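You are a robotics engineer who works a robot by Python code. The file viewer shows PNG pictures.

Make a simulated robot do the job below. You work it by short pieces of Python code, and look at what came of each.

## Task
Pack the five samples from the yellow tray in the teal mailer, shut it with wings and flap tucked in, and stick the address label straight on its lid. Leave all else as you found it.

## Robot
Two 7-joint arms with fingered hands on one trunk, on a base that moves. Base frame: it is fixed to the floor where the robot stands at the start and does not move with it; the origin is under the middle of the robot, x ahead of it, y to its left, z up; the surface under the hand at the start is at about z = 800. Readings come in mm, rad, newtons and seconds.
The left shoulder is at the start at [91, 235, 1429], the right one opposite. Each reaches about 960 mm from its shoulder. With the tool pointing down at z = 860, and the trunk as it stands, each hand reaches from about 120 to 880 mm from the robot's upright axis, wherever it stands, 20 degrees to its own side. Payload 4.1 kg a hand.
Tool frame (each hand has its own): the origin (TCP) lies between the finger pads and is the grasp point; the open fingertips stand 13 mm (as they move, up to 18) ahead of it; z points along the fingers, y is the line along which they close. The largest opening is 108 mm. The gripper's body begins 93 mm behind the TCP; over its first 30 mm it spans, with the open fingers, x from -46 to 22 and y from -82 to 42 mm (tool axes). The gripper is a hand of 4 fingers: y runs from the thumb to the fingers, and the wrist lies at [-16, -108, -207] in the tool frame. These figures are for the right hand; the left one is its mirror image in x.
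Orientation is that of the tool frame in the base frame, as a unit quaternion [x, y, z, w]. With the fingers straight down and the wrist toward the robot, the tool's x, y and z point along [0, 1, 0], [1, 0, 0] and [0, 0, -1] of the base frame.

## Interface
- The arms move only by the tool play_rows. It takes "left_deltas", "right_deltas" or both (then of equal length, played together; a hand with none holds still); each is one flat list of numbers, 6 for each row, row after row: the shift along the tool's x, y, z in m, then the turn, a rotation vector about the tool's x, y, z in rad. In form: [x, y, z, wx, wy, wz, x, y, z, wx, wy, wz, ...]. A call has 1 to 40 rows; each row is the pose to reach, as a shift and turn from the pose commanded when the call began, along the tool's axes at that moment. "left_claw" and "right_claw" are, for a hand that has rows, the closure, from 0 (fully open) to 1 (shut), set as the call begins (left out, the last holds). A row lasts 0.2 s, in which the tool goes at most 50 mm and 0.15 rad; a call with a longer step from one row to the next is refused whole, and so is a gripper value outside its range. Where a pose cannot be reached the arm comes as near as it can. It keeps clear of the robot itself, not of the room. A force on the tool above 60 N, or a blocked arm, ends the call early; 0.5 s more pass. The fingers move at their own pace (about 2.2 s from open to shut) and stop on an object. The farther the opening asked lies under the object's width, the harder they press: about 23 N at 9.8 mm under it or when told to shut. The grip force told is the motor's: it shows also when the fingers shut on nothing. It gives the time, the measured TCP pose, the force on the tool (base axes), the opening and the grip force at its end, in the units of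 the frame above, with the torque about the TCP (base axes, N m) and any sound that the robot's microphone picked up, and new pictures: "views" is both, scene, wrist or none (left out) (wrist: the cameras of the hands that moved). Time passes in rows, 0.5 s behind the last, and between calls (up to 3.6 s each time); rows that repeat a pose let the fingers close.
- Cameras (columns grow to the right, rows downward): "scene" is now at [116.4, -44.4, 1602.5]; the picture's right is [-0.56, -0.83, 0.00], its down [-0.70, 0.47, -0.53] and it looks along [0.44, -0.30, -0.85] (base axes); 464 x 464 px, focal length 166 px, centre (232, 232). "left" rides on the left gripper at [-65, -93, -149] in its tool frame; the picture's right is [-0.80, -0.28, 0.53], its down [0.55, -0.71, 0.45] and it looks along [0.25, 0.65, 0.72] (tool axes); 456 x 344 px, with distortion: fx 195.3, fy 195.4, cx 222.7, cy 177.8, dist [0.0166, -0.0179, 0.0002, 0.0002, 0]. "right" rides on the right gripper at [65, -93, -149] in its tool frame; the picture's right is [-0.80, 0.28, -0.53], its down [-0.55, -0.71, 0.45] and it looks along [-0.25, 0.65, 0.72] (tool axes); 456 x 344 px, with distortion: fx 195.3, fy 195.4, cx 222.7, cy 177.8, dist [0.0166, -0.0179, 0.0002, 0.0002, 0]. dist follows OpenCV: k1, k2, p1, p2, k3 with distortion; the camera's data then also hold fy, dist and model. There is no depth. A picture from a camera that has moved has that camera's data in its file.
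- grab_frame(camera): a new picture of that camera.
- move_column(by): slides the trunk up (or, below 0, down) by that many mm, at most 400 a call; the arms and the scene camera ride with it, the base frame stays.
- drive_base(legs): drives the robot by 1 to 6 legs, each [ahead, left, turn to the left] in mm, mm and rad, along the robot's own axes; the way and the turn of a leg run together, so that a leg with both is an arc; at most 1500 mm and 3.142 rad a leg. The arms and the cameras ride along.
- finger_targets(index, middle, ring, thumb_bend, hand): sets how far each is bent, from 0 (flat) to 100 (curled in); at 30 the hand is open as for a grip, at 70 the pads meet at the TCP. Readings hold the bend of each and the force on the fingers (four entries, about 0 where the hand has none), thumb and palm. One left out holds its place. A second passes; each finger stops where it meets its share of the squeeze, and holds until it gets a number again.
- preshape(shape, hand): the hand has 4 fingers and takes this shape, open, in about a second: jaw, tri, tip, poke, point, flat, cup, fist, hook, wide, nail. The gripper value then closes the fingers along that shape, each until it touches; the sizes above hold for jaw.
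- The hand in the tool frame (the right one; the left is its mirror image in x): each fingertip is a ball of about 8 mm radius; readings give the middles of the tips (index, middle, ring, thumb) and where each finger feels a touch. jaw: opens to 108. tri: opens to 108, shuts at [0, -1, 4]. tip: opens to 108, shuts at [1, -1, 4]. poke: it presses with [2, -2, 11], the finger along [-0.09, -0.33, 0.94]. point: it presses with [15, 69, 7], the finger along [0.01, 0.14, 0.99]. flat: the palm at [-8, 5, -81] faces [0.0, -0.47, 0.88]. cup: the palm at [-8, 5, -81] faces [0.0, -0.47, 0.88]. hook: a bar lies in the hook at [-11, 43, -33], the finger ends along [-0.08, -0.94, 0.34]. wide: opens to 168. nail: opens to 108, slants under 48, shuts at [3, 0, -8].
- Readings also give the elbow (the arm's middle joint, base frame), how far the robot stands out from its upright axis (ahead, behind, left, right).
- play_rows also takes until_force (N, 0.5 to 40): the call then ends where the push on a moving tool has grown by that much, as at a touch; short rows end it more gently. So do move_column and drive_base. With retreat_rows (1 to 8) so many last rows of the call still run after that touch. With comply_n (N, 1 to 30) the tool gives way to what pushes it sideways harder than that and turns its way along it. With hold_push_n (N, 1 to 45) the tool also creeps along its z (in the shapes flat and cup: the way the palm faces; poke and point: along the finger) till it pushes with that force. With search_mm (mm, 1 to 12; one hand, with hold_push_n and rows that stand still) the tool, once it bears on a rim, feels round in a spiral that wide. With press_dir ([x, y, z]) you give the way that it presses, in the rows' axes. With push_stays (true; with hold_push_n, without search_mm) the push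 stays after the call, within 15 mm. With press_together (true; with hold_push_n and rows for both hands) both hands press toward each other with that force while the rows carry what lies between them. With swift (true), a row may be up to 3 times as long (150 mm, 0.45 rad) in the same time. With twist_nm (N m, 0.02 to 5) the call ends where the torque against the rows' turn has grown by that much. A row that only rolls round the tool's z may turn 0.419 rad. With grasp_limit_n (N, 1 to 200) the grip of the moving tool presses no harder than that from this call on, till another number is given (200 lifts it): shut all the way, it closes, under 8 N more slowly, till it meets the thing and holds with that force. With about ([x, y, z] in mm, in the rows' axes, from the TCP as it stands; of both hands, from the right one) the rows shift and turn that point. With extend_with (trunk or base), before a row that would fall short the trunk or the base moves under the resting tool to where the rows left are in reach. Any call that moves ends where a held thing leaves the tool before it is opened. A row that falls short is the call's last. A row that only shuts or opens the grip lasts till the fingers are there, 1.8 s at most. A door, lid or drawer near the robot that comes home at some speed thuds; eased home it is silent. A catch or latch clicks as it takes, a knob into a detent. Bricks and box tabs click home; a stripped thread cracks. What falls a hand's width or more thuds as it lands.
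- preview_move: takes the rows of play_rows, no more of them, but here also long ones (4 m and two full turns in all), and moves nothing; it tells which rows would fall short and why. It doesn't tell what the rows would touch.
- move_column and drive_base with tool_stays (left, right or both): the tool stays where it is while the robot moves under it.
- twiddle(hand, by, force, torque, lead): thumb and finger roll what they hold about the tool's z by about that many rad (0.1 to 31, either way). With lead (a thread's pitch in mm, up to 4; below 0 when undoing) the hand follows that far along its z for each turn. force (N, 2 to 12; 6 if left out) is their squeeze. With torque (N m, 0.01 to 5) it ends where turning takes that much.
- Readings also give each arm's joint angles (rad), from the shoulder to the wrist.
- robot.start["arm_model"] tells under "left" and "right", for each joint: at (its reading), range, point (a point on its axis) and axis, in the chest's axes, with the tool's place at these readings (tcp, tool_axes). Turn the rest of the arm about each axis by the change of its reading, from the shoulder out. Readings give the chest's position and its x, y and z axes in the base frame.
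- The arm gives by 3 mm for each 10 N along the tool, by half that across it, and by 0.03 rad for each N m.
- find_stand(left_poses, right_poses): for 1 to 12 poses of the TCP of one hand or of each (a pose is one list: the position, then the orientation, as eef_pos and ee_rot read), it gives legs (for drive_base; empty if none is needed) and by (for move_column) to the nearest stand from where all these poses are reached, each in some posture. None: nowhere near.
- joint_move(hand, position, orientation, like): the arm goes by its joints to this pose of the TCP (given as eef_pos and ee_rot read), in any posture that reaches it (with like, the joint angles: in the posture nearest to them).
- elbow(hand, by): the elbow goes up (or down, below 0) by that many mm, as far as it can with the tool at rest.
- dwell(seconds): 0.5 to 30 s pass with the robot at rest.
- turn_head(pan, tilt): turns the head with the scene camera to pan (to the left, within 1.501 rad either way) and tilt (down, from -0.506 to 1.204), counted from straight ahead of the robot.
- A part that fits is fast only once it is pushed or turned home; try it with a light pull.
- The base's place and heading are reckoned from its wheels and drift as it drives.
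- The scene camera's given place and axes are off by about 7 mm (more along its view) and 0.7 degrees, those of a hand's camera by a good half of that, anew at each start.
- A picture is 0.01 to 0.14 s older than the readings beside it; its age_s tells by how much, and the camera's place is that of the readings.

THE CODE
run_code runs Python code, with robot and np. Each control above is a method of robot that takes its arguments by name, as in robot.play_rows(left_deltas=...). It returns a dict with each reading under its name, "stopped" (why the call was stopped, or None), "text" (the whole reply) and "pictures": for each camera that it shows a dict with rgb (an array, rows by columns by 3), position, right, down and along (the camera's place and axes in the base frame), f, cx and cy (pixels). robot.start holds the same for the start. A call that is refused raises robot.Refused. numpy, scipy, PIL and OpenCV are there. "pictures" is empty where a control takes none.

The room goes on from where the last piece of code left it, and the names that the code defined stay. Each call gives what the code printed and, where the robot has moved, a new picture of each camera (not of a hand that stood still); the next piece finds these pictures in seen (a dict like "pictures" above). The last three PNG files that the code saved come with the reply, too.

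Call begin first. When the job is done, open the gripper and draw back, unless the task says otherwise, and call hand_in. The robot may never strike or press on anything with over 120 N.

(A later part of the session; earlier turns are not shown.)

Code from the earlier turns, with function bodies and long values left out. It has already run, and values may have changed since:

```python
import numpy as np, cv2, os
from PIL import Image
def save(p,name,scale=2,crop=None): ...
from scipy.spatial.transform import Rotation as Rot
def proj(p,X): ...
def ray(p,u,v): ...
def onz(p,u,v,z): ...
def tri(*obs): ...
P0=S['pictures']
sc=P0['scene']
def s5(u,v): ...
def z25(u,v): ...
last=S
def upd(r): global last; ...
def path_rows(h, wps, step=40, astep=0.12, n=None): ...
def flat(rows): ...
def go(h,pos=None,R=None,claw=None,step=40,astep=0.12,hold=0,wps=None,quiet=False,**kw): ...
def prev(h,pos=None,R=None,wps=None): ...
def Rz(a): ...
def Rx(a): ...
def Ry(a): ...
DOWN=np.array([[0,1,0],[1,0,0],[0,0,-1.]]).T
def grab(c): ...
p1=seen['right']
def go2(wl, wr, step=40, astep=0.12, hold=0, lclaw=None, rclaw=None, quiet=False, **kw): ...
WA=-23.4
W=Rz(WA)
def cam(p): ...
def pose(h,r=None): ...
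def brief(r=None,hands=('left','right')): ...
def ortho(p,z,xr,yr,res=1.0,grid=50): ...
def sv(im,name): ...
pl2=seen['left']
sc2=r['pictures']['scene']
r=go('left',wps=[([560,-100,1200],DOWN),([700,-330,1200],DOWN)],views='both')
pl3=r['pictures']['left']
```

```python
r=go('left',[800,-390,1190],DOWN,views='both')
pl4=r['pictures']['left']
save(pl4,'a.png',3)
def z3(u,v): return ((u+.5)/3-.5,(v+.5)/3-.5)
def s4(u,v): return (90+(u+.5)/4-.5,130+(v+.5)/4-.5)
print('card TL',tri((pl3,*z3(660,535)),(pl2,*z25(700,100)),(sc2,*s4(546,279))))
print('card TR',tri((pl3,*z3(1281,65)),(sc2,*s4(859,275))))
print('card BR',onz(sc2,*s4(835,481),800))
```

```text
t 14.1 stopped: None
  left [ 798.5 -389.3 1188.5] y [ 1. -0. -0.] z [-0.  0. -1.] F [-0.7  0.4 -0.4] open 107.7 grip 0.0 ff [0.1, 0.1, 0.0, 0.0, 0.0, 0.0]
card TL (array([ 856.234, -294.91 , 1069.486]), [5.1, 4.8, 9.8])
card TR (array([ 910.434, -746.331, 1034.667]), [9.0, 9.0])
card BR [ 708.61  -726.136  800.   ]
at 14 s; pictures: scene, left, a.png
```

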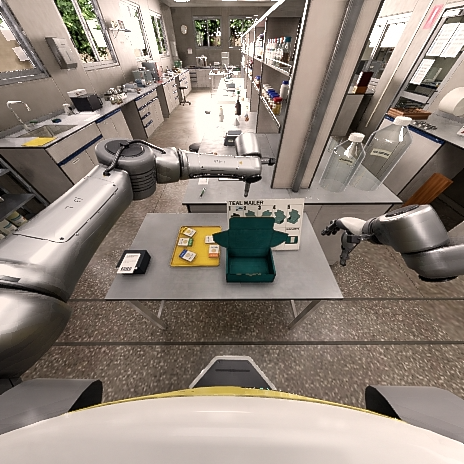

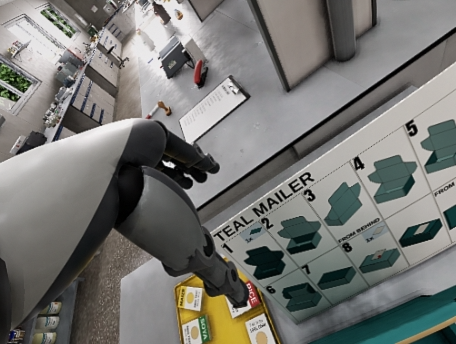

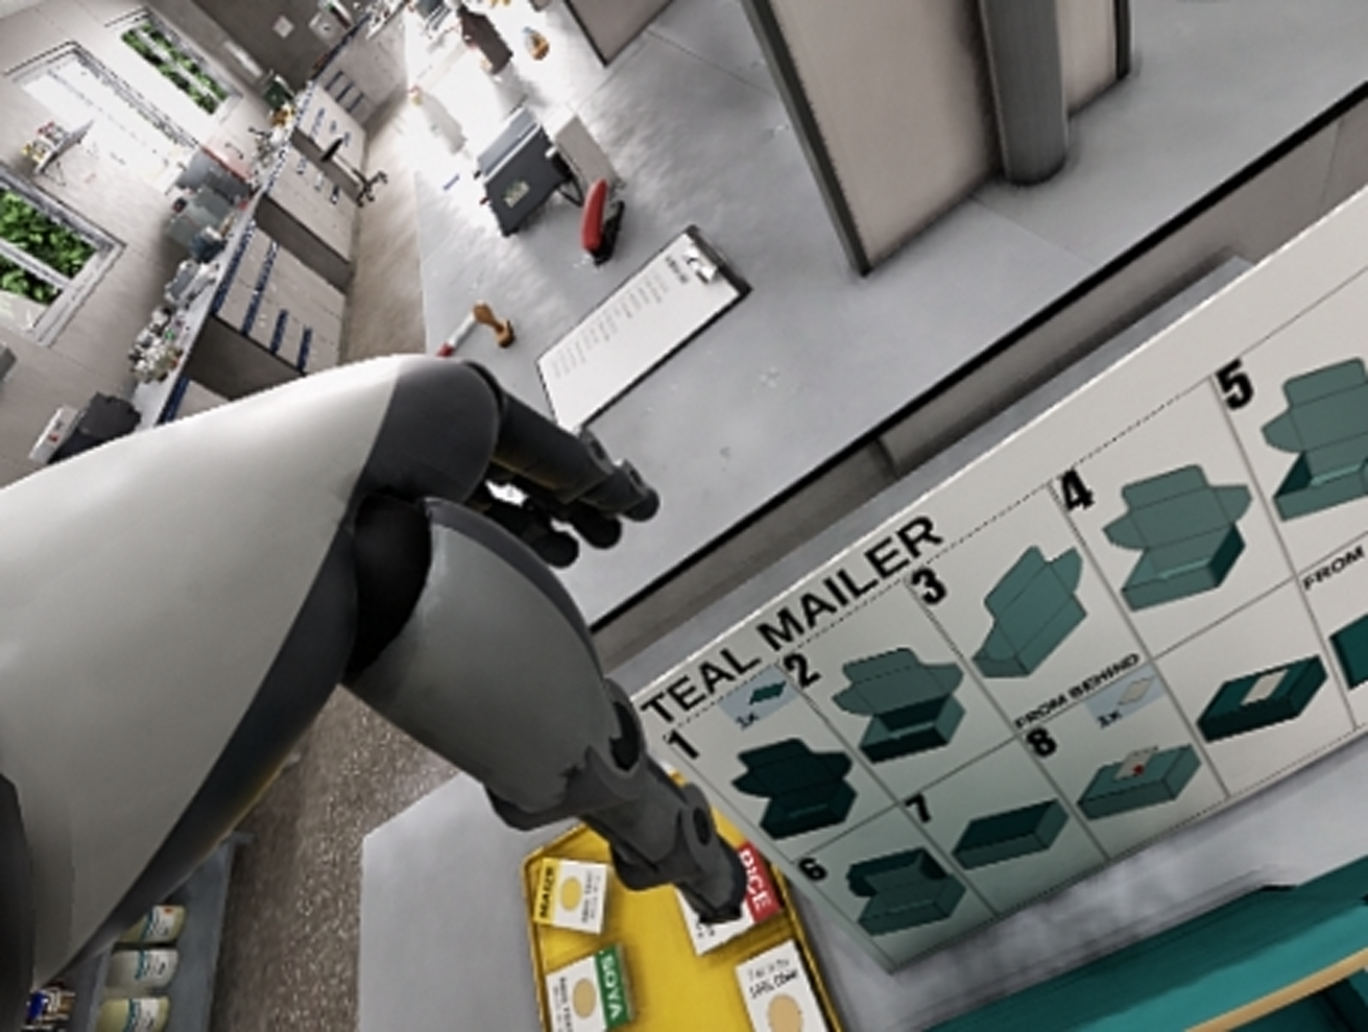

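```python
def plane_view(p,O,U,V,w,h,res=0.4):
    a=np.arange(0,w,res); b=np.arange(0,h,res)
    B,A=np.meshgrid(b,a,indexing='ij')
    X=np.array(O,float)+A.reshape(-1,1)*np.array(U,float)+B.reshape(-1,1)*np.array(V,float)
    uv=proj(p,X).reshape(*A.shape,2).astype(np.float32)
    return cv2.remap(p['rgb'],uv[...,0],uv[...,1],cv2.INTER_CUBIC)
TL=tri((pl3,*z3(660,535)),(pl2,*z25(700,100)))[0]; BL=onz(pl4,*z3(893,972),800); print(TL,BL)
V=BL-TL; V[1]=0; L=np.linalg.norm(V); V/=L
sv(plane_view(pl4,TL+[0,10,0],[0,-1,0],V,470,L+10,0.35),'a.png')
sv(plane_view(pl3,TL+[0,10,0],[0,-1,0],V,470,L+10,0.35),'b.png')
```

```text
[ 858.272 -292.737 1073.486] [ 709.552 -302.99   800.   ]
at 14 s; pictures: a.png, b.png
```

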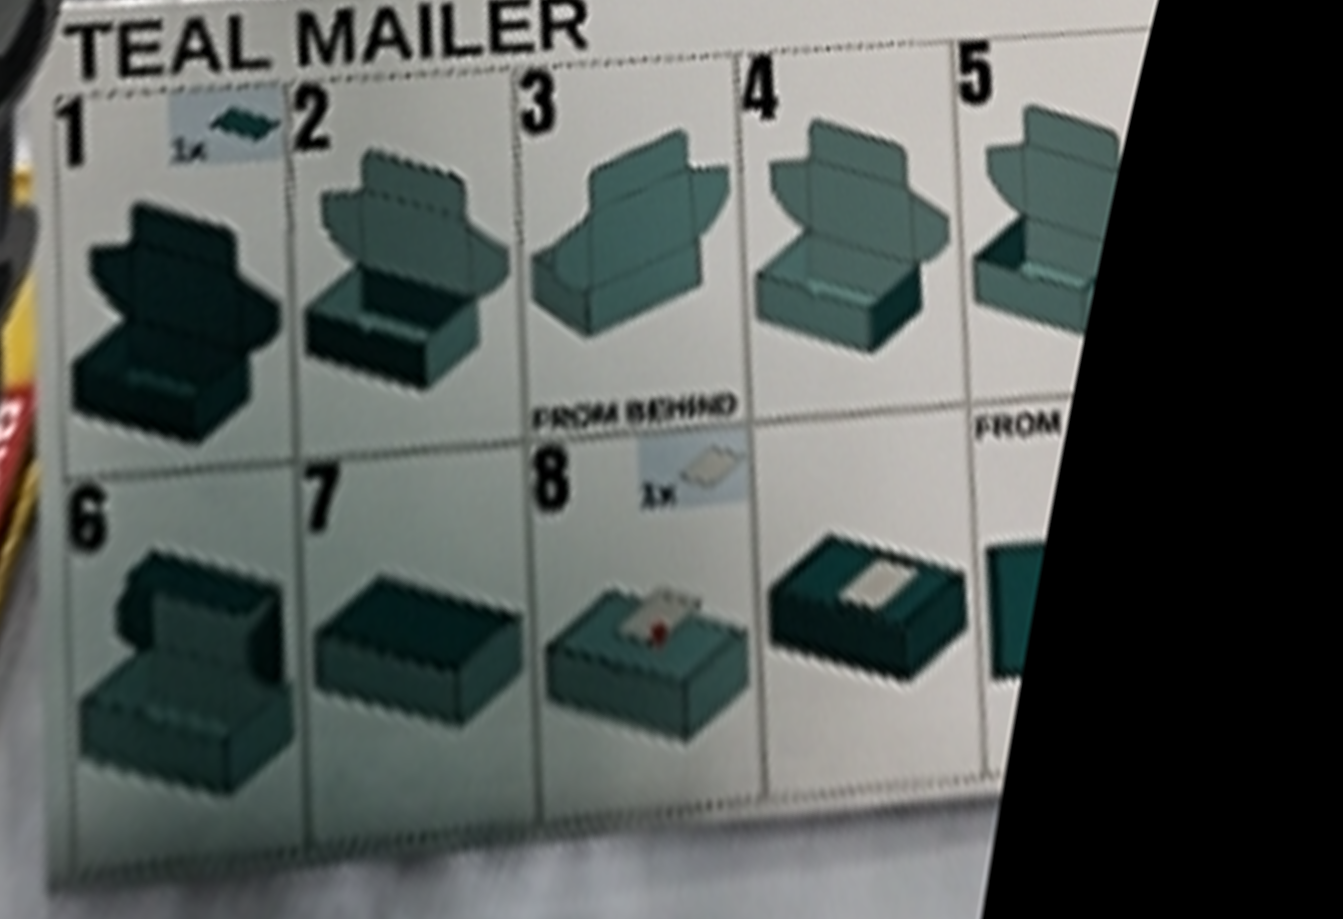

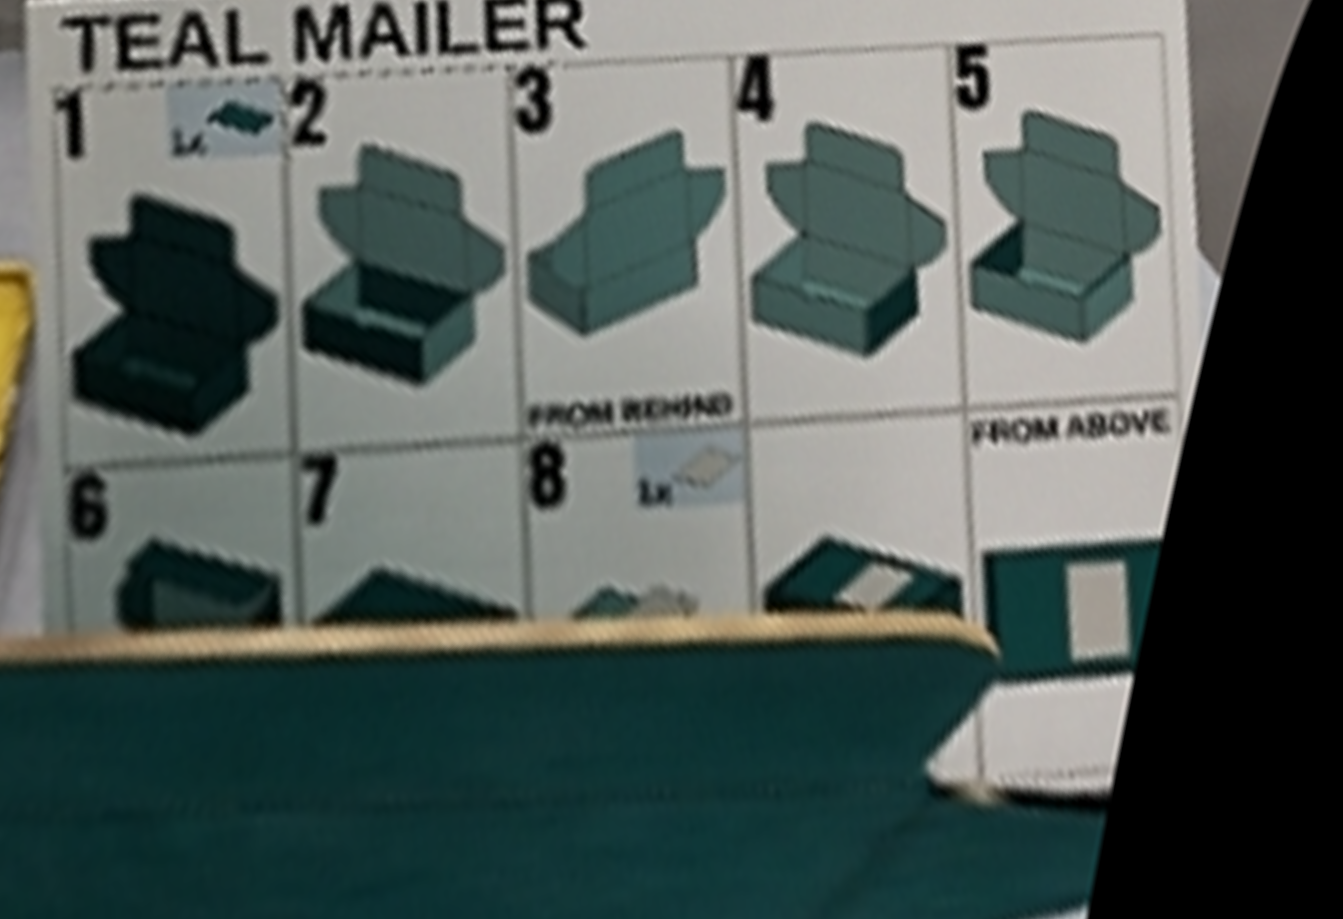

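```python
r=go('left',wps=[([700,-250,1200],DOWN),([640,-20,1150],DOWN),([620,40,1020],DOWN)],views='wrist')
pa=r['pictures']['left']
r=go('left',[760,40,1000],DOWN,views='wrist')
pb=r['pictures']['left']
save(pa,'a.png',3); save(pb,'b.png',3)
```

```text
t 17.8 stopped: None
  left [ 624.6   42.2 1018.8] y [ 1. -0. -0.] z [-0.  0. -1.] F [ 0.3  0.3 -0.1] open 107.7 grip 0.1 ff [0.1, 0.1, 0.0, 0.0, 0.0, 0.1]
t 19.2 stopped: None
  left [ 758.9   38.7 1001.2] y [ 1. -0.  0.] z [ 0. -0. -1.] F [-0.4 -0.4 -0.3] open 107.7 grip 0.1 ff [0.0, 0.0, 0.0, 0.0, 0.0, 0.1]
at 19 s; pictures: scene, left, a.png, b.png
```

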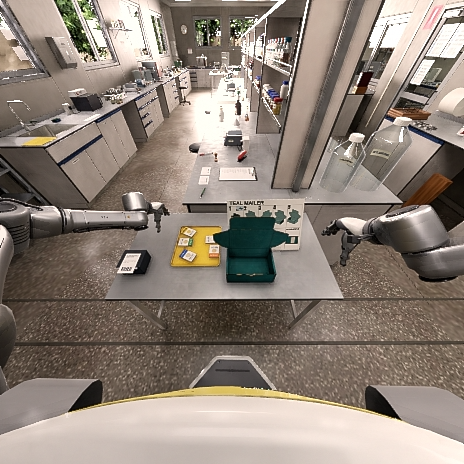

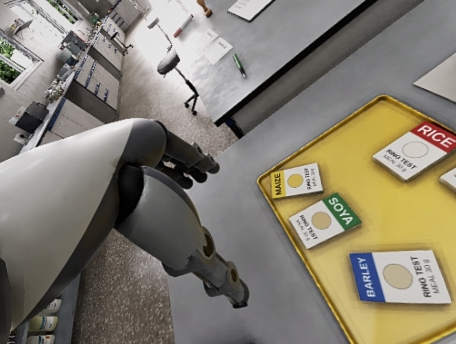

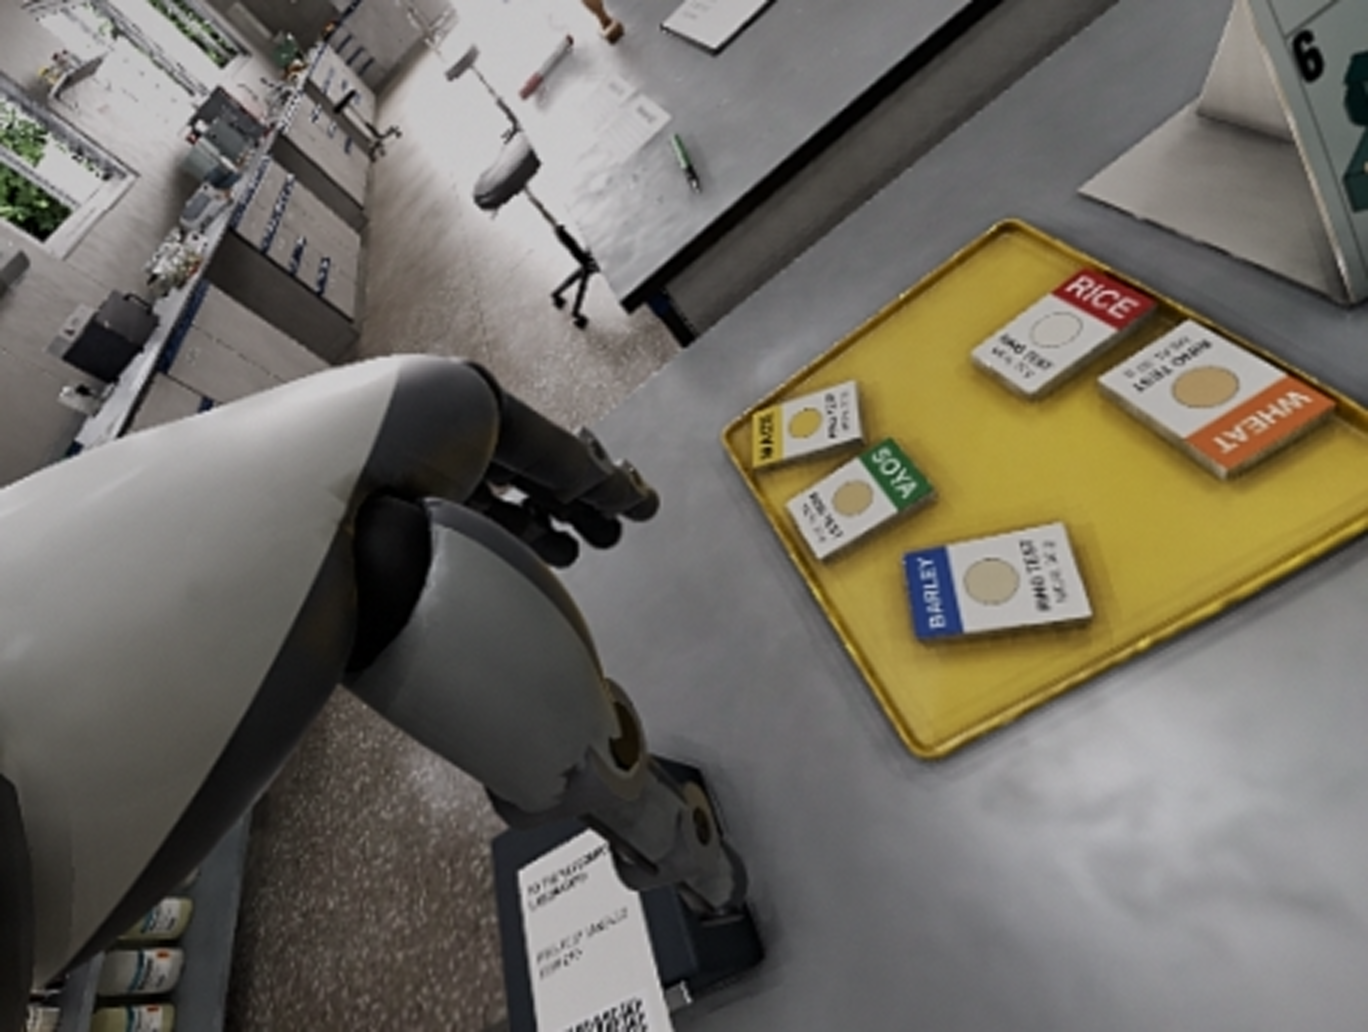

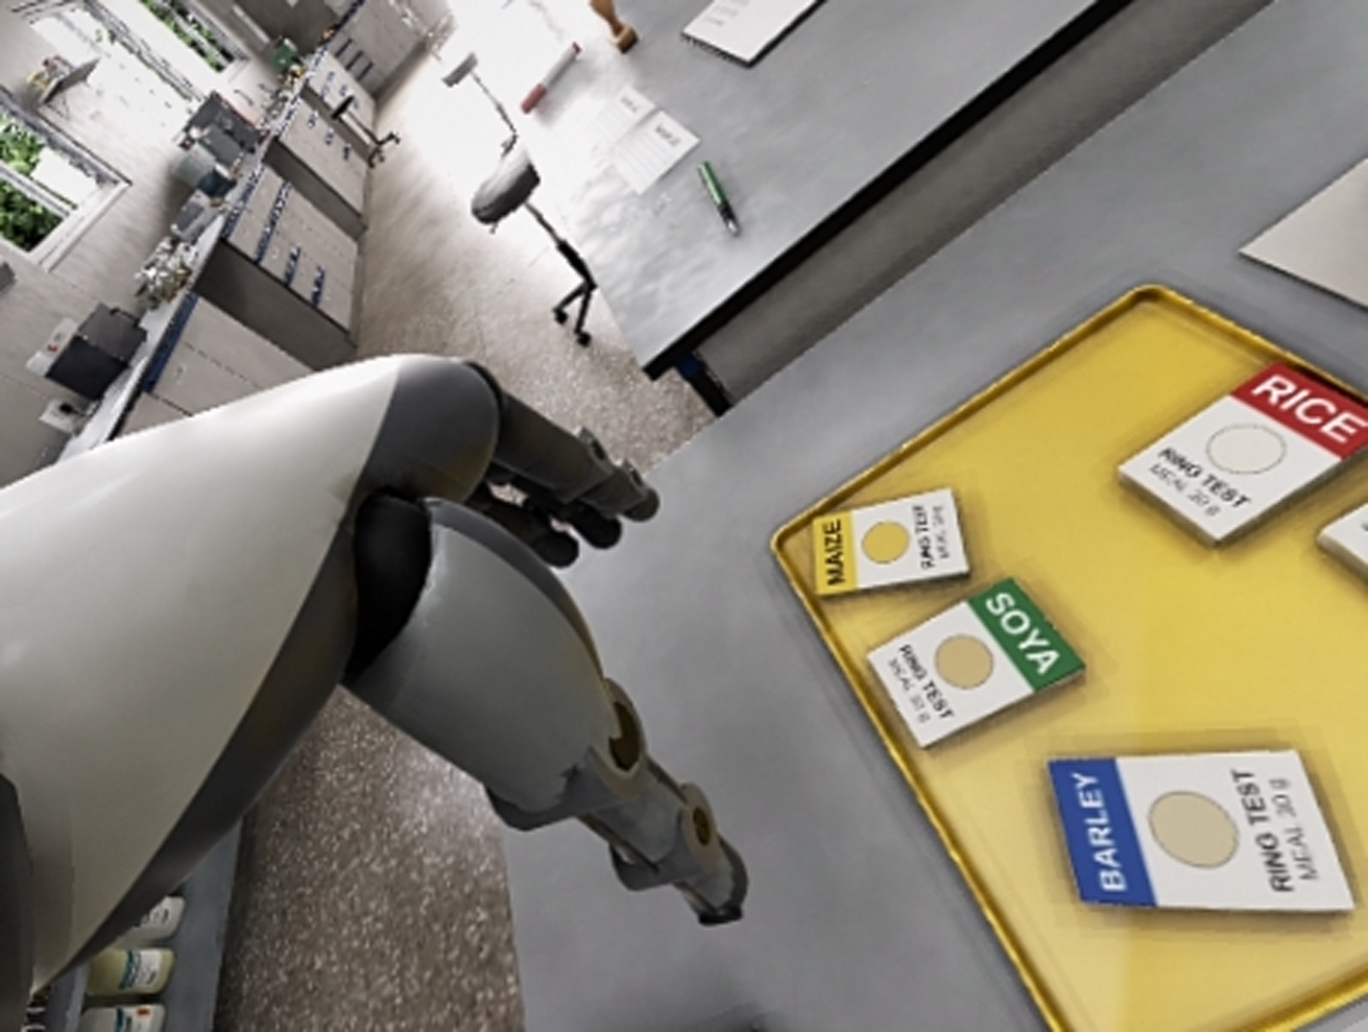

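```python
for n,a,b in [('barley TL',(904,552),(1049,760)),('barley TR',(1060,521),(1297,750)),('barley BR',(1092,616),(1354,907)),('barley BL',(919,640),(1083,901)),
              ('barley c',(991,580),(1194,828)),('soya c',(852,498),(964,661)),('maize c',(806,423),(885,542)),('rice c',(1056,329),(1246,448)),
              ('rice L',(971,352),(1118,468)),('rice B',(1028,394),(1213,540)),('tray BL',(722,433),(772,542)),('tray BR',(1008,219),(1145,285)),('cardbase',(1079,191),(1240,251))]:
    print(n,tri((pa,*z3(*a)),(pb,*z3(*b))))
sv(ortho(pa,815,(570,930),(-300,40),0.4,50),'a.png')
sv(ortho(pb,815,(570,930),(-300,40),0.4,50),'b.png')
sv(ortho(pl4,815,(570,930),(-300,40),0.4,50),'c.png')
```

```text
barley TL (array([713.487, -42.044, 830.243]), [0.8, 0.8])
barley TR (array([ 680.614, -116.435,  831.536]), [0.5, 0.5])
barley BR (array([632.236, -96.829, 823.887]), [0.5, 0.5])
barley BL (array([664.918, -20.371, 822.292]), [0.5, 0.5])
barley c (array([672.086, -70.438, 828.883]), [0.5, 0.5])
soya c (array([767.514, -36.735, 830.791]), [0.2, 0.2])
maize c (array([848.445, -40.921, 830.988]), [1.1, 1.1])
rice c (array([ 791.796, -195.833,  830.475]), [1.1, 1.1])
rice L (array([ 815.727, -153.743,  829.995]), [1.2, 1.2])
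rice B (array([ 763.577, -156.605,  827.852]), [1.2, 1.2])
tray BL (array([889.674,  16.889, 835.186]), [0.9, 0.9])
tray BR (array([ 909.393, -244.589,  822.385]), [1.7, 1.7])
cardbase (array([ 899.353, -292.366,  813.199]), [1.3, 1.3])
at 19 s; pictures: a.png, b.png, c.png
```

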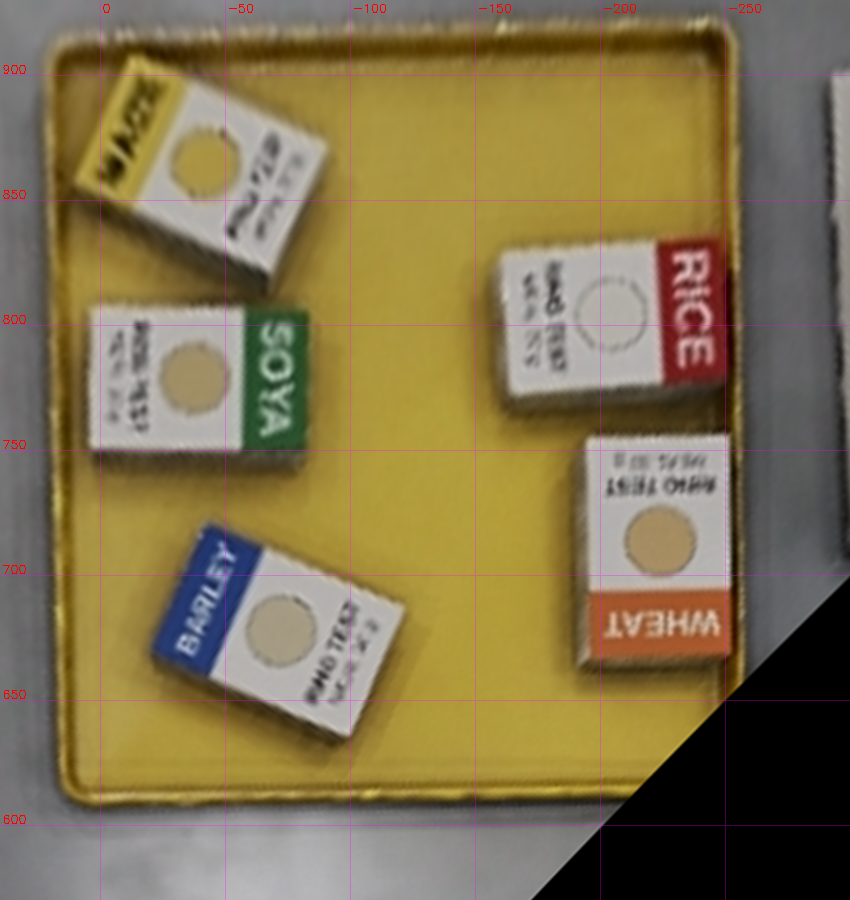

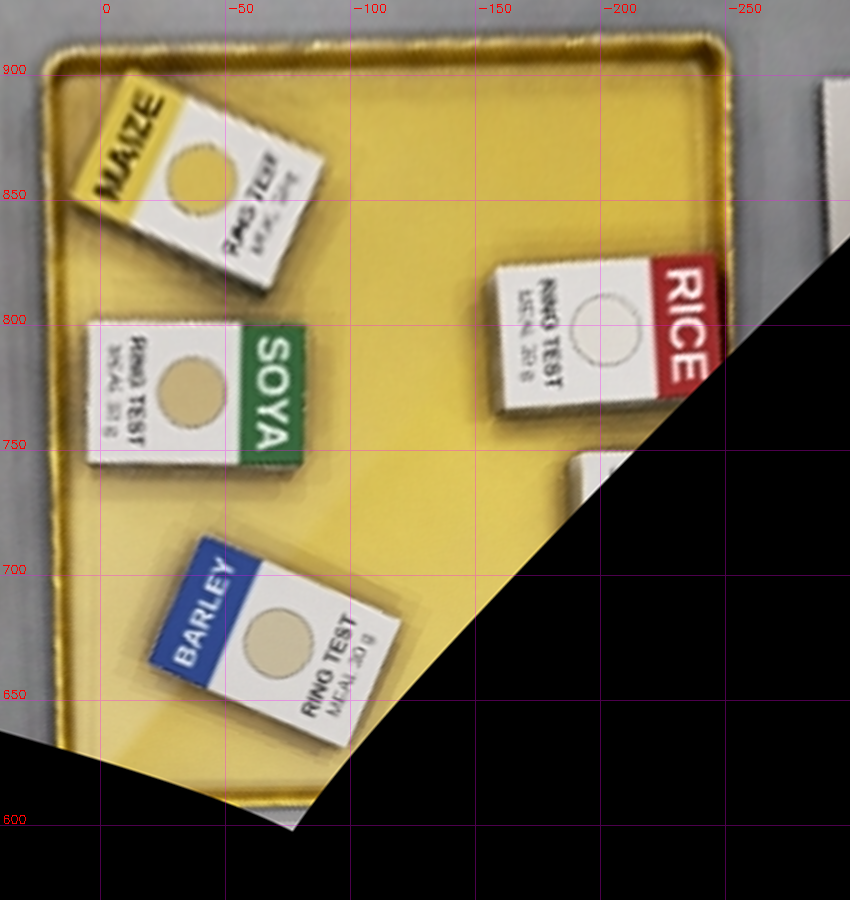

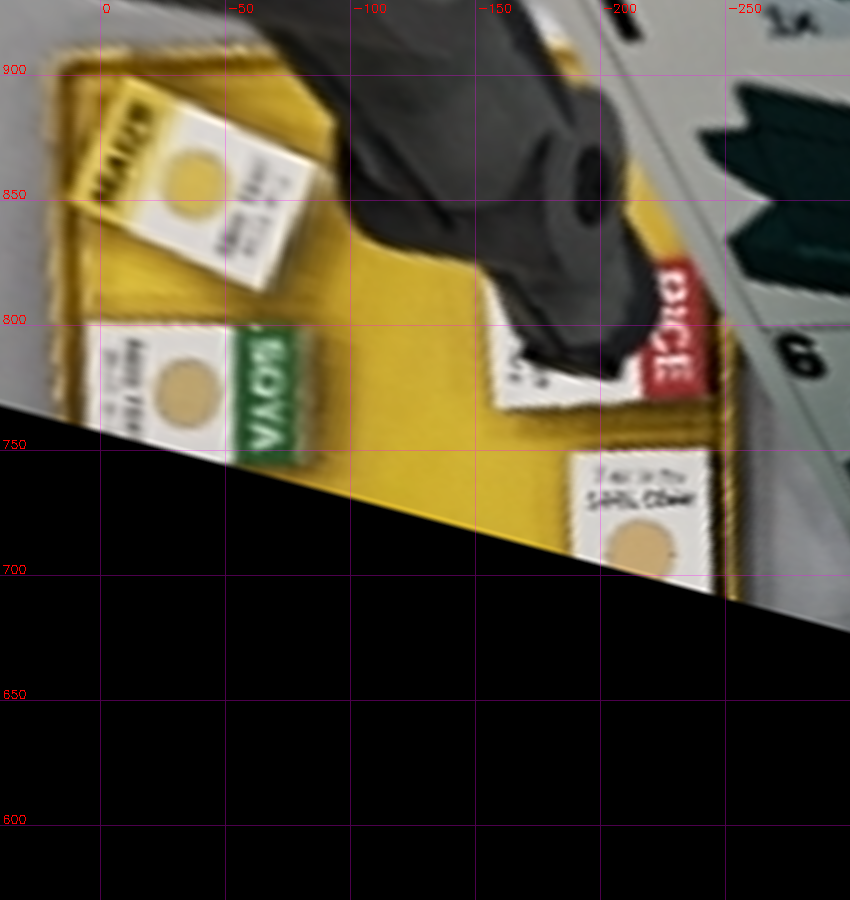

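```python
r=go('left',wps=[([640,0,1060],Rz(-20)@DOWN),([560,-80,1020],Rz(-45)@DOWN)],views='wrist')
pc=r['pictures']['left']
r=go('left',[500,-250,1050],Rz(-25)@DOWN,views='wrist')
pd=r['pictures']['left']
r=go('left',[500,-400,1080],Rz(0)@DOWN,views='wrist')
pe=r['pictures']['left']
save(pc,'a.png',3); save(pd,'b.png',3); save(pe,'c.png',3)
```

```text
t 21.2 stopped: None
  left [ 557.2  -80.6 1017.8] y [ 0.71 -0.7  -0.  ] z [ 0.    0.01 -1.  ] F [-0.2  0.1 -0.4] open 107.7 grip 0.2 ff [0.0, 0.0, 0.0, 0.0, 0.0, 0.0]
t 22.8 stopped: None
  left [ 500.6 -252.1 1049.6] y [ 0.91 -0.42  0.  ] z [-0. -0. -1.] F [ 0.7 -0.4  0.4] open 107.7 grip 0.0 ff [0.1, 0.0, 0.0, 0.0, 0.0, 0.0]
t 24.2 stopped: None
  left [ 499.4 -396.8 1083.4] y [ 1. -0. -0.] z [-0. -0. -1.] F [ 0.7 -0.3 -0.6] open 107.7 grip 0.0 ff [0.1, 0.1, 0.0, 0.0, 0.1, 0.1]
at 24 s; pictures: scene, left, a.png, b.png, c.png
```

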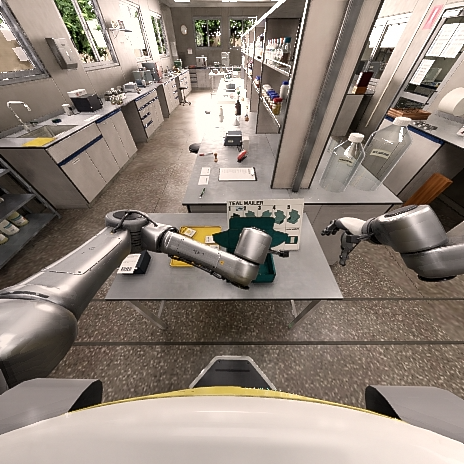

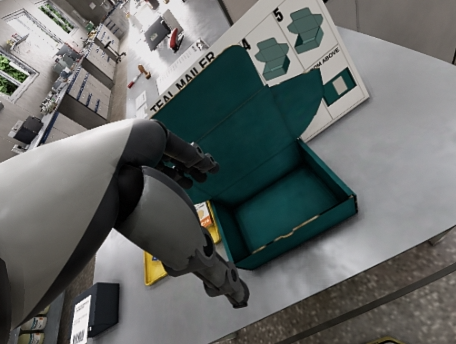

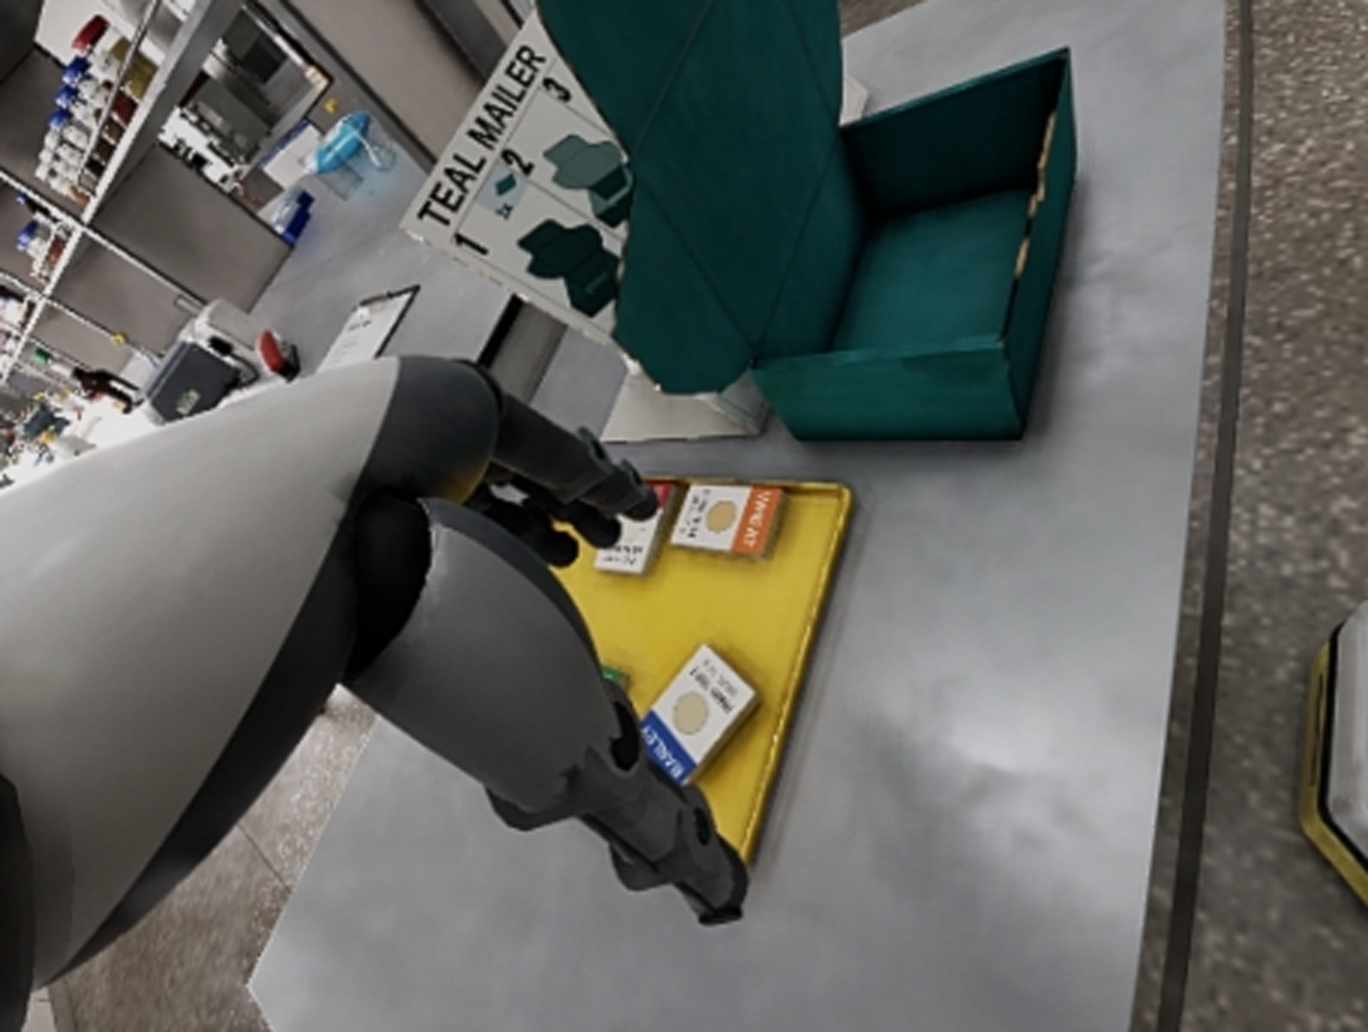

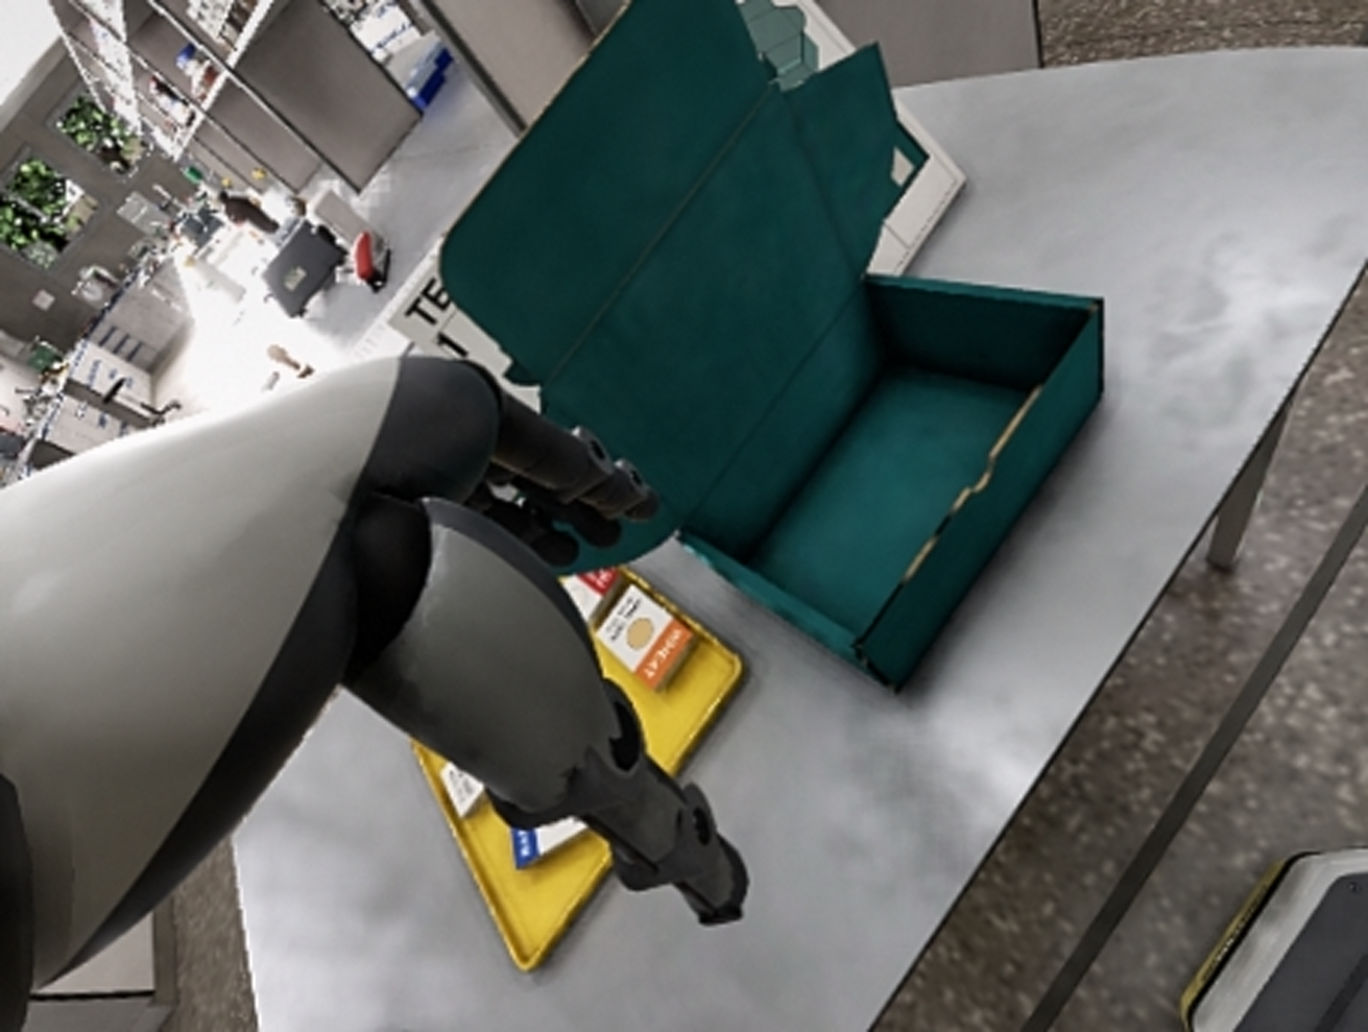

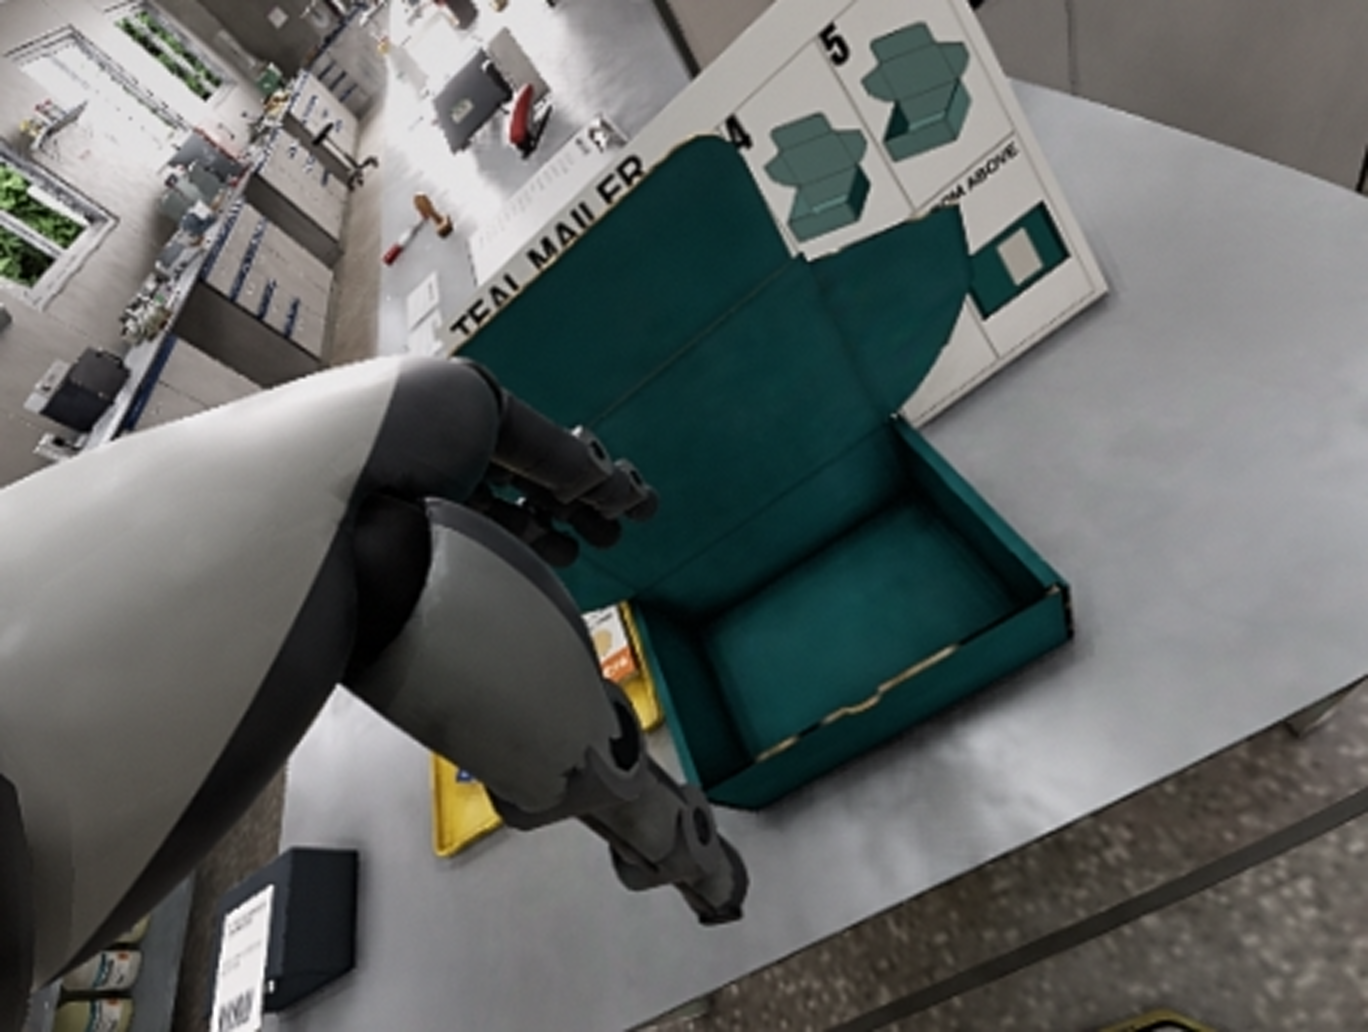

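```python
from scipy.optimize import least_squares
V={'a':pa,'b':pb,'c':pc,'d':pd,'e':pe,'l3':pl3,'l4':pl4,'l2':pl2}
pts={
'FLbot':[('c',1021,438),('d',897,690),('e',757,810),('l2',1031*1.2,531*1.2)],
'FRtop':[('c',1069,47),('d',1103,298),('e',1068,585)],
'FRbot':[('d',1103,394),('e',1073,636)],
'FLtop':[('c',1003,343),('d',858,657),('l2',1048*1.2,486*1.2)],
'BLtop':[('c',752,366),('d',678,537),('l3',884,846),('l2',874*1.2,352*1.2)],
'BRtop':[('c',840,126),('d',866,275),('e',896,414),('l3',1238,662)],
'BLbot':[('c',799,440),('l2',879*1.2,400*1.2)],
'RwingTip':[('d',877,42),('e',959,207)],
'RflapRoot':[('d',774,82),('e',801,256),('l3',1272,571)],
'LflapRoot':[('c',628,160),('d',541,386),('l2',883*1.2,197*1.2)],
'LwingTip':[('c',614,336),('l2',775*1.2,317*1.2)],
'notch':[('d',988,480),('e',870,706),('c',1032,222)],
'wheat':[('a',1205,386),('c',721,516),('d',640,632),('l2',783*1.2,417*1.2),('l4',785,1015)],
'barley':[('a',991,580),('b',1194,828),('c',691,714),('l3',675,956),('l2',676*1.2,517*1.2)],
'soya':[('a',852,498),('b',964,661),('l4',586,995),('l2',616*1.2,465*1.2)],
'maize':[('a',806,423),('b',885,542),('l4',571,890),('l2',595*1.2,419*1.2)],
'rice':[('a',1056,329),('b',1246,448),('l3',742,753),('l2',723*1.2,377*1.2)],
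'cardTL':[('c',400,227),('d',388,322),('l3',660,535),('l2',700*1.2,100*1.2)],
'cardBR':[('d',966,179),('e',1110,291)],
'tableBL':[('c',248,986),('d',231,832),('l3',402,748),('l4',363,836)],
}
def corr(p,x):
    q=dict(p); R=np.stack([p['right'],p['down'],p['along']],1)
    R2=R@Rot.from_rotvec(x[:3]).as_matrix()
    q['right'],q['down'],q['along']=R2.T; q['position']=np.array(p['position'])+R@x[3:6]
    return q
def res(x,show=False):
    C={k:corr(v,x) for k,v in V.items()}; out=[]
    for n,o in pts.items():
        X,e=tri(*[(C[k],*z3(u,v)) for k,u,v in o])
        ee=np.concatenate([proj(C[k],X)[0]-z3(u,v) for k,u,v in o])
        out.append(ee)
        if show: print(n,X.round(1),np.abs(ee).max().round(1))
    return np.r_[np.concatenate(out),x[:3]/0.007*0.4,x[3:]/3*0.4]
print(np.std(res(np.zeros(6),True)))
s=least_squares(res,np.zeros(6),loss='soft_l1',f_scale=0.5,x_scale=[.005]*3+[3]*3,diff_step=None)
print(s.x,np.std(res(s.x,True)))
```

```text
FLbot [ 520.  -301.7  809.2] 0.7
FRtop [ 522.3 -535.6  901.4] 0.1
FRbot [ 523.2 -536.3  816.7] 0.4
FLtop [ 518.5 -299.3  898.3] 1.7
BLtop [ 671.4 -296.8  898.1] 1.3
BRtop [ 677.2 -532.1  901.1] 0.8
BLbot [ 678.9 -300.3  804.2] 1.1
RwingTip [ 673.3 -596.2 1015.5] 0.5
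RflapRoot [ 677.  -520.1 1048.5] 1.4
LflapRoot [ 672.4 -309.6 1047.7] 1.2
LwingTip [ 671.4 -228.5 1010.1] 0.5
notch [ 525.5 -419.2  874.4] 3.2
wheat [ 710.  -219.4  821.6] 0.7
barley [674.1 -71.4 821.4] 1.6
soya [774.2 -38.  819.4] 1.9
maize [857.6 -41.3 820. ] 1.3
rice [ 795.7 -198.5  825.5] 1.4
cardTL [ 860.  -292.7 1072. ] 0.5
cardBR [ 727.3 -718.4  819.8] 0.2
tableBL [1049.6  303.1  801.3] 1.2
0.7230859641969611
FLbot [ 519.6 -299.7  808.8] 1.1
FRtop [ 523.5 -535.7  897. ] 0.6
FRbot [ 523.3 -535.1  813.6] 0.3
FLtop [ 518.8 -298.3  897.3] 1.3
BLtop [ 670.3 -295.   898. ] 1.3
BRtop [ 677.4 -531.   897.5] 0.3
BLbot [ 676.3 -296.7  805.5] 0.7
RwingTip [ 674.9 -596.4 1011.9] 0.2
RflapRoot [ 677.8 -520.  1046.1] 1.1
LflapRoot [ 672.7 -309.7 1046.2] 1.4
LwingTip [ 668.7 -226.8 1011.4] 0.4
notch [ 526.2 -418.   872.2] 3.5
wheat [ 708.1 -217.   822.7] 0.4
barley [672.5 -69.9 823.9] 0.7
soya [771.9 -36.4 821.5] 0.9
maize [854.9 -39.6 821.1] 0.6
rice [ 794.  -196.2  824.9] 0.4
cardTL [ 859.9 -292.7 1069.9] 1.0
cardBR [ 729.2 -718.8  812.2] 0.2
tableBL [1044.6  300.9  807.5] 1.3
[-0.01   0.     0.007 -0.399 -3.553  1.144] 0.6558110989048112
at 24 s; pictures: none, as the robot has not moved
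```

```python
XL=s.x.copy()
def L(p): return corr(p,XL)
r=go('left',wps=[([520,-200,1060],DOWN),([660,-80,950],DOWN)],views='none')
def still(h,claw=None,n=1,**kw):
    a={h+'_deltas':[0.]*6*n}
    if claw is not None:a[h+'_claw']=claw
    return upd(robot.play_rows(**a,**kw))
for sh in ('jaw','tri','tip'):
    r=upd(robot.preshape(shape=sh,hand='left'))
    for c in (0,0.2,0.35,0.5,0.75,1.0):
        r=still('left',c,2)
        print(sh,c,r['left_opening'],r['left_fingertips'],r['left_bend'])
r=upd(robot.preshape(shape='jaw',hand='left'))
brief()
```

```text
t 26.9 stopped: None
  left [660.9 -80.4 950.5] y [ 1. -0. -0.] z [-0.  0. -1.] F [-0.3 -0.5  0.3] open 107.7 grip 0.0 ff [0.1, 0.0, 0.1, 0.1, 0.1, 0.1]
jaw 0 107.7 [[-8.9, 60.8, 3.6], [10.1, 61.7, 3.4], [27.9, 61.6, 0.4], [6.9, -61.2, 2.1]] [30.0, 30.0, 30.0, 30.0]
jaw 0.2 85.9 [[-9.6, 50.3, 4.3], [10.2, 50.0, 3.8], [27.2, 52.4, 0.1], [5.2, -48.3, 2.5]] [39.0, 38.0, 38.0, 38.0]
jaw 0.35 70.4 [[-8.1, 42.3, 4.2], [8.8, 42.9, 4.3], [27.5, 43.7, -0.5], [3.9, -41.4, 2.6]] [44.0, 44.0, 44.0, 44.0]
jaw 0.5 53.6 [[-8.5, 35.2, 5.1], [9.6, 33.8, 4.1], [26.7, 36.5, -0.3], [3.4, -34.8, 2.5]] [50.0, 50.0, 50.0, 50.0]
jaw 0.75 26.9 [[-8.3, 19.5, 3.8], [9.3, 20.6, 4.0], [26.7, 21.8, -1.0], [0.7, -21.7, 3.4]] [61.0, 60.0, 60.0, 60.0]
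jaw 1.0 0.0 [[-13.8, 3.4, 3.6], [9.3, -2.0, 0.8], [27.2, 3.8, -0.4], [-2.5, 4.0, -0.1]] [71.0, 73.0, 71.0, 74.0]
tri 0 104.4 [[-9.2, 58.8, 4.5], [9.4, 60.8, 4.3], [26.8, -8.5, -59.9], [7.0, -60.9, 1.9]] [31.0, 30.0, 95.0, 32.0]
tri 0.2 84.6 [[-8.8, 51.3, 4.0], [9.5, 50.4, 4.0], [26.6, -8.2, -58.5], [5.9, -51.5, 2.2]] [38.0, 38.0, 95.0, 39.0]
tri 0.35 69.0 [[-9.2, 41.7, 3.7], [10.5, 43.5, 4.7], [27.2, -7.7, -59.5], [4.2, -42.3, 3.1]] [44.0, 44.0, 95.0, 45.0]
tri 0.5 52.8 [[-9.6, 33.4, 3.5], [10.2, 35.2, 5.4], [27.2, -7.7, -59.5], [3.1, -35.6, 3.3]] [50.0, 50.0, 95.0, 51.0]
tri 0.75 26.6 [[-8.6, 21.3, 3.2], [9.6, 21.4, 5.4], [26.4, -7.9, -59.0], [0.9, -20.6, 3.5]] [60.0, 60.0, 95.0, 60.0]
tri 1.0 0.0 [[-9.1, 7.1, 4.9], [10.6, -6.7, -2.1], [27.2, -8.1, -62.8], [-2.1, 0.3, 0.6]] [69.0, 75.0, 97.0, 74.0]
tip 0 102.8 [[0.2, 56.2, 5.6], [8.7, -4.2, -50.0], [26.9, -8.4, -59.9], [7.7, -61.0, 2.0]] [32.0, 93.0, 95.0, 32.0]
tip 0.2 86.9 [[0.0, 51.1, 4.1], [8.7, -4.2, -50.0], [27.2, -7.5, -58.9], [7.3, -50.1, 3.1]] [38.0, 93.0, 95.0, 37.0]
tip 0.35 71.8 [[-0.5, 43.7, 4.6], [10.6, -3.5, -50.8], [27.4, -7.5, -59.8], [5.0, -42.5, 2.5]] [44.0, 93.0, 95.0, 42.0]
tip 0.5 53.9 [[0.0, 34.1, 4.0], [9.2, -3.7, -51.7], [27.4, -7.5, -59.8], [2.9, -35.5, 2.6]] [50.0, 93.0, 95.0, 50.0]
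tip 0.75 27.1 [[-1.4, 20.3, 3.7], [10.0, -3.6, -51.3], [27.4, -7.5, -59.8], [0.7, -21.3, 3.0]] [60.0, 93.0, 95.0, 59.0]
tip 1.0 0.2 [[-2.4, 2.4, 3.6], [10.3, -4.0, -54.8], [26.4, -7.3, -63.1], [-0.7, -7.4, 2.9]] [70.0, 95.0, 97.0, 70.0]
t 54.4 stopped: None
  left [661.7 -79.9 949.8] y [ 1. -0.  0.] z [ 0. -0. -1.] F [ 0.2  0.1 -0.3] open 100.9 grip 0.1 ff [0.1, 0.0, 0.0, 0.1, 0.0, 0.0]
  right [ 481.4 -661.8 1169.1] y [ 1. -0. -0.] z [-0.  0. -1.] F [-0.4  0.  -0.7] open 107.9 grip 0.2 ff [0.1, 0.1, 0.0, 0.0, 0.1, 0.0]
at 55 s; pictures: scene, left
```

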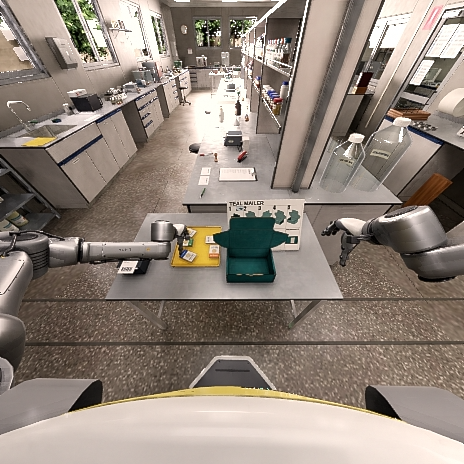

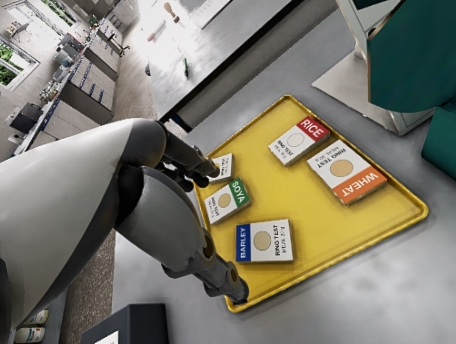

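```python
pf=seen['left']
save(pf,'a.png',3)
sv(ortho(L(pf),823,(590,920),(-290,40),0.33,25),'b.png')
sv(ortho(L(pb),823,(590,920),(-290,40),0.33,25),'c.png')
```

```text
at 55 s; pictures: a.png, b.png, c.png
```

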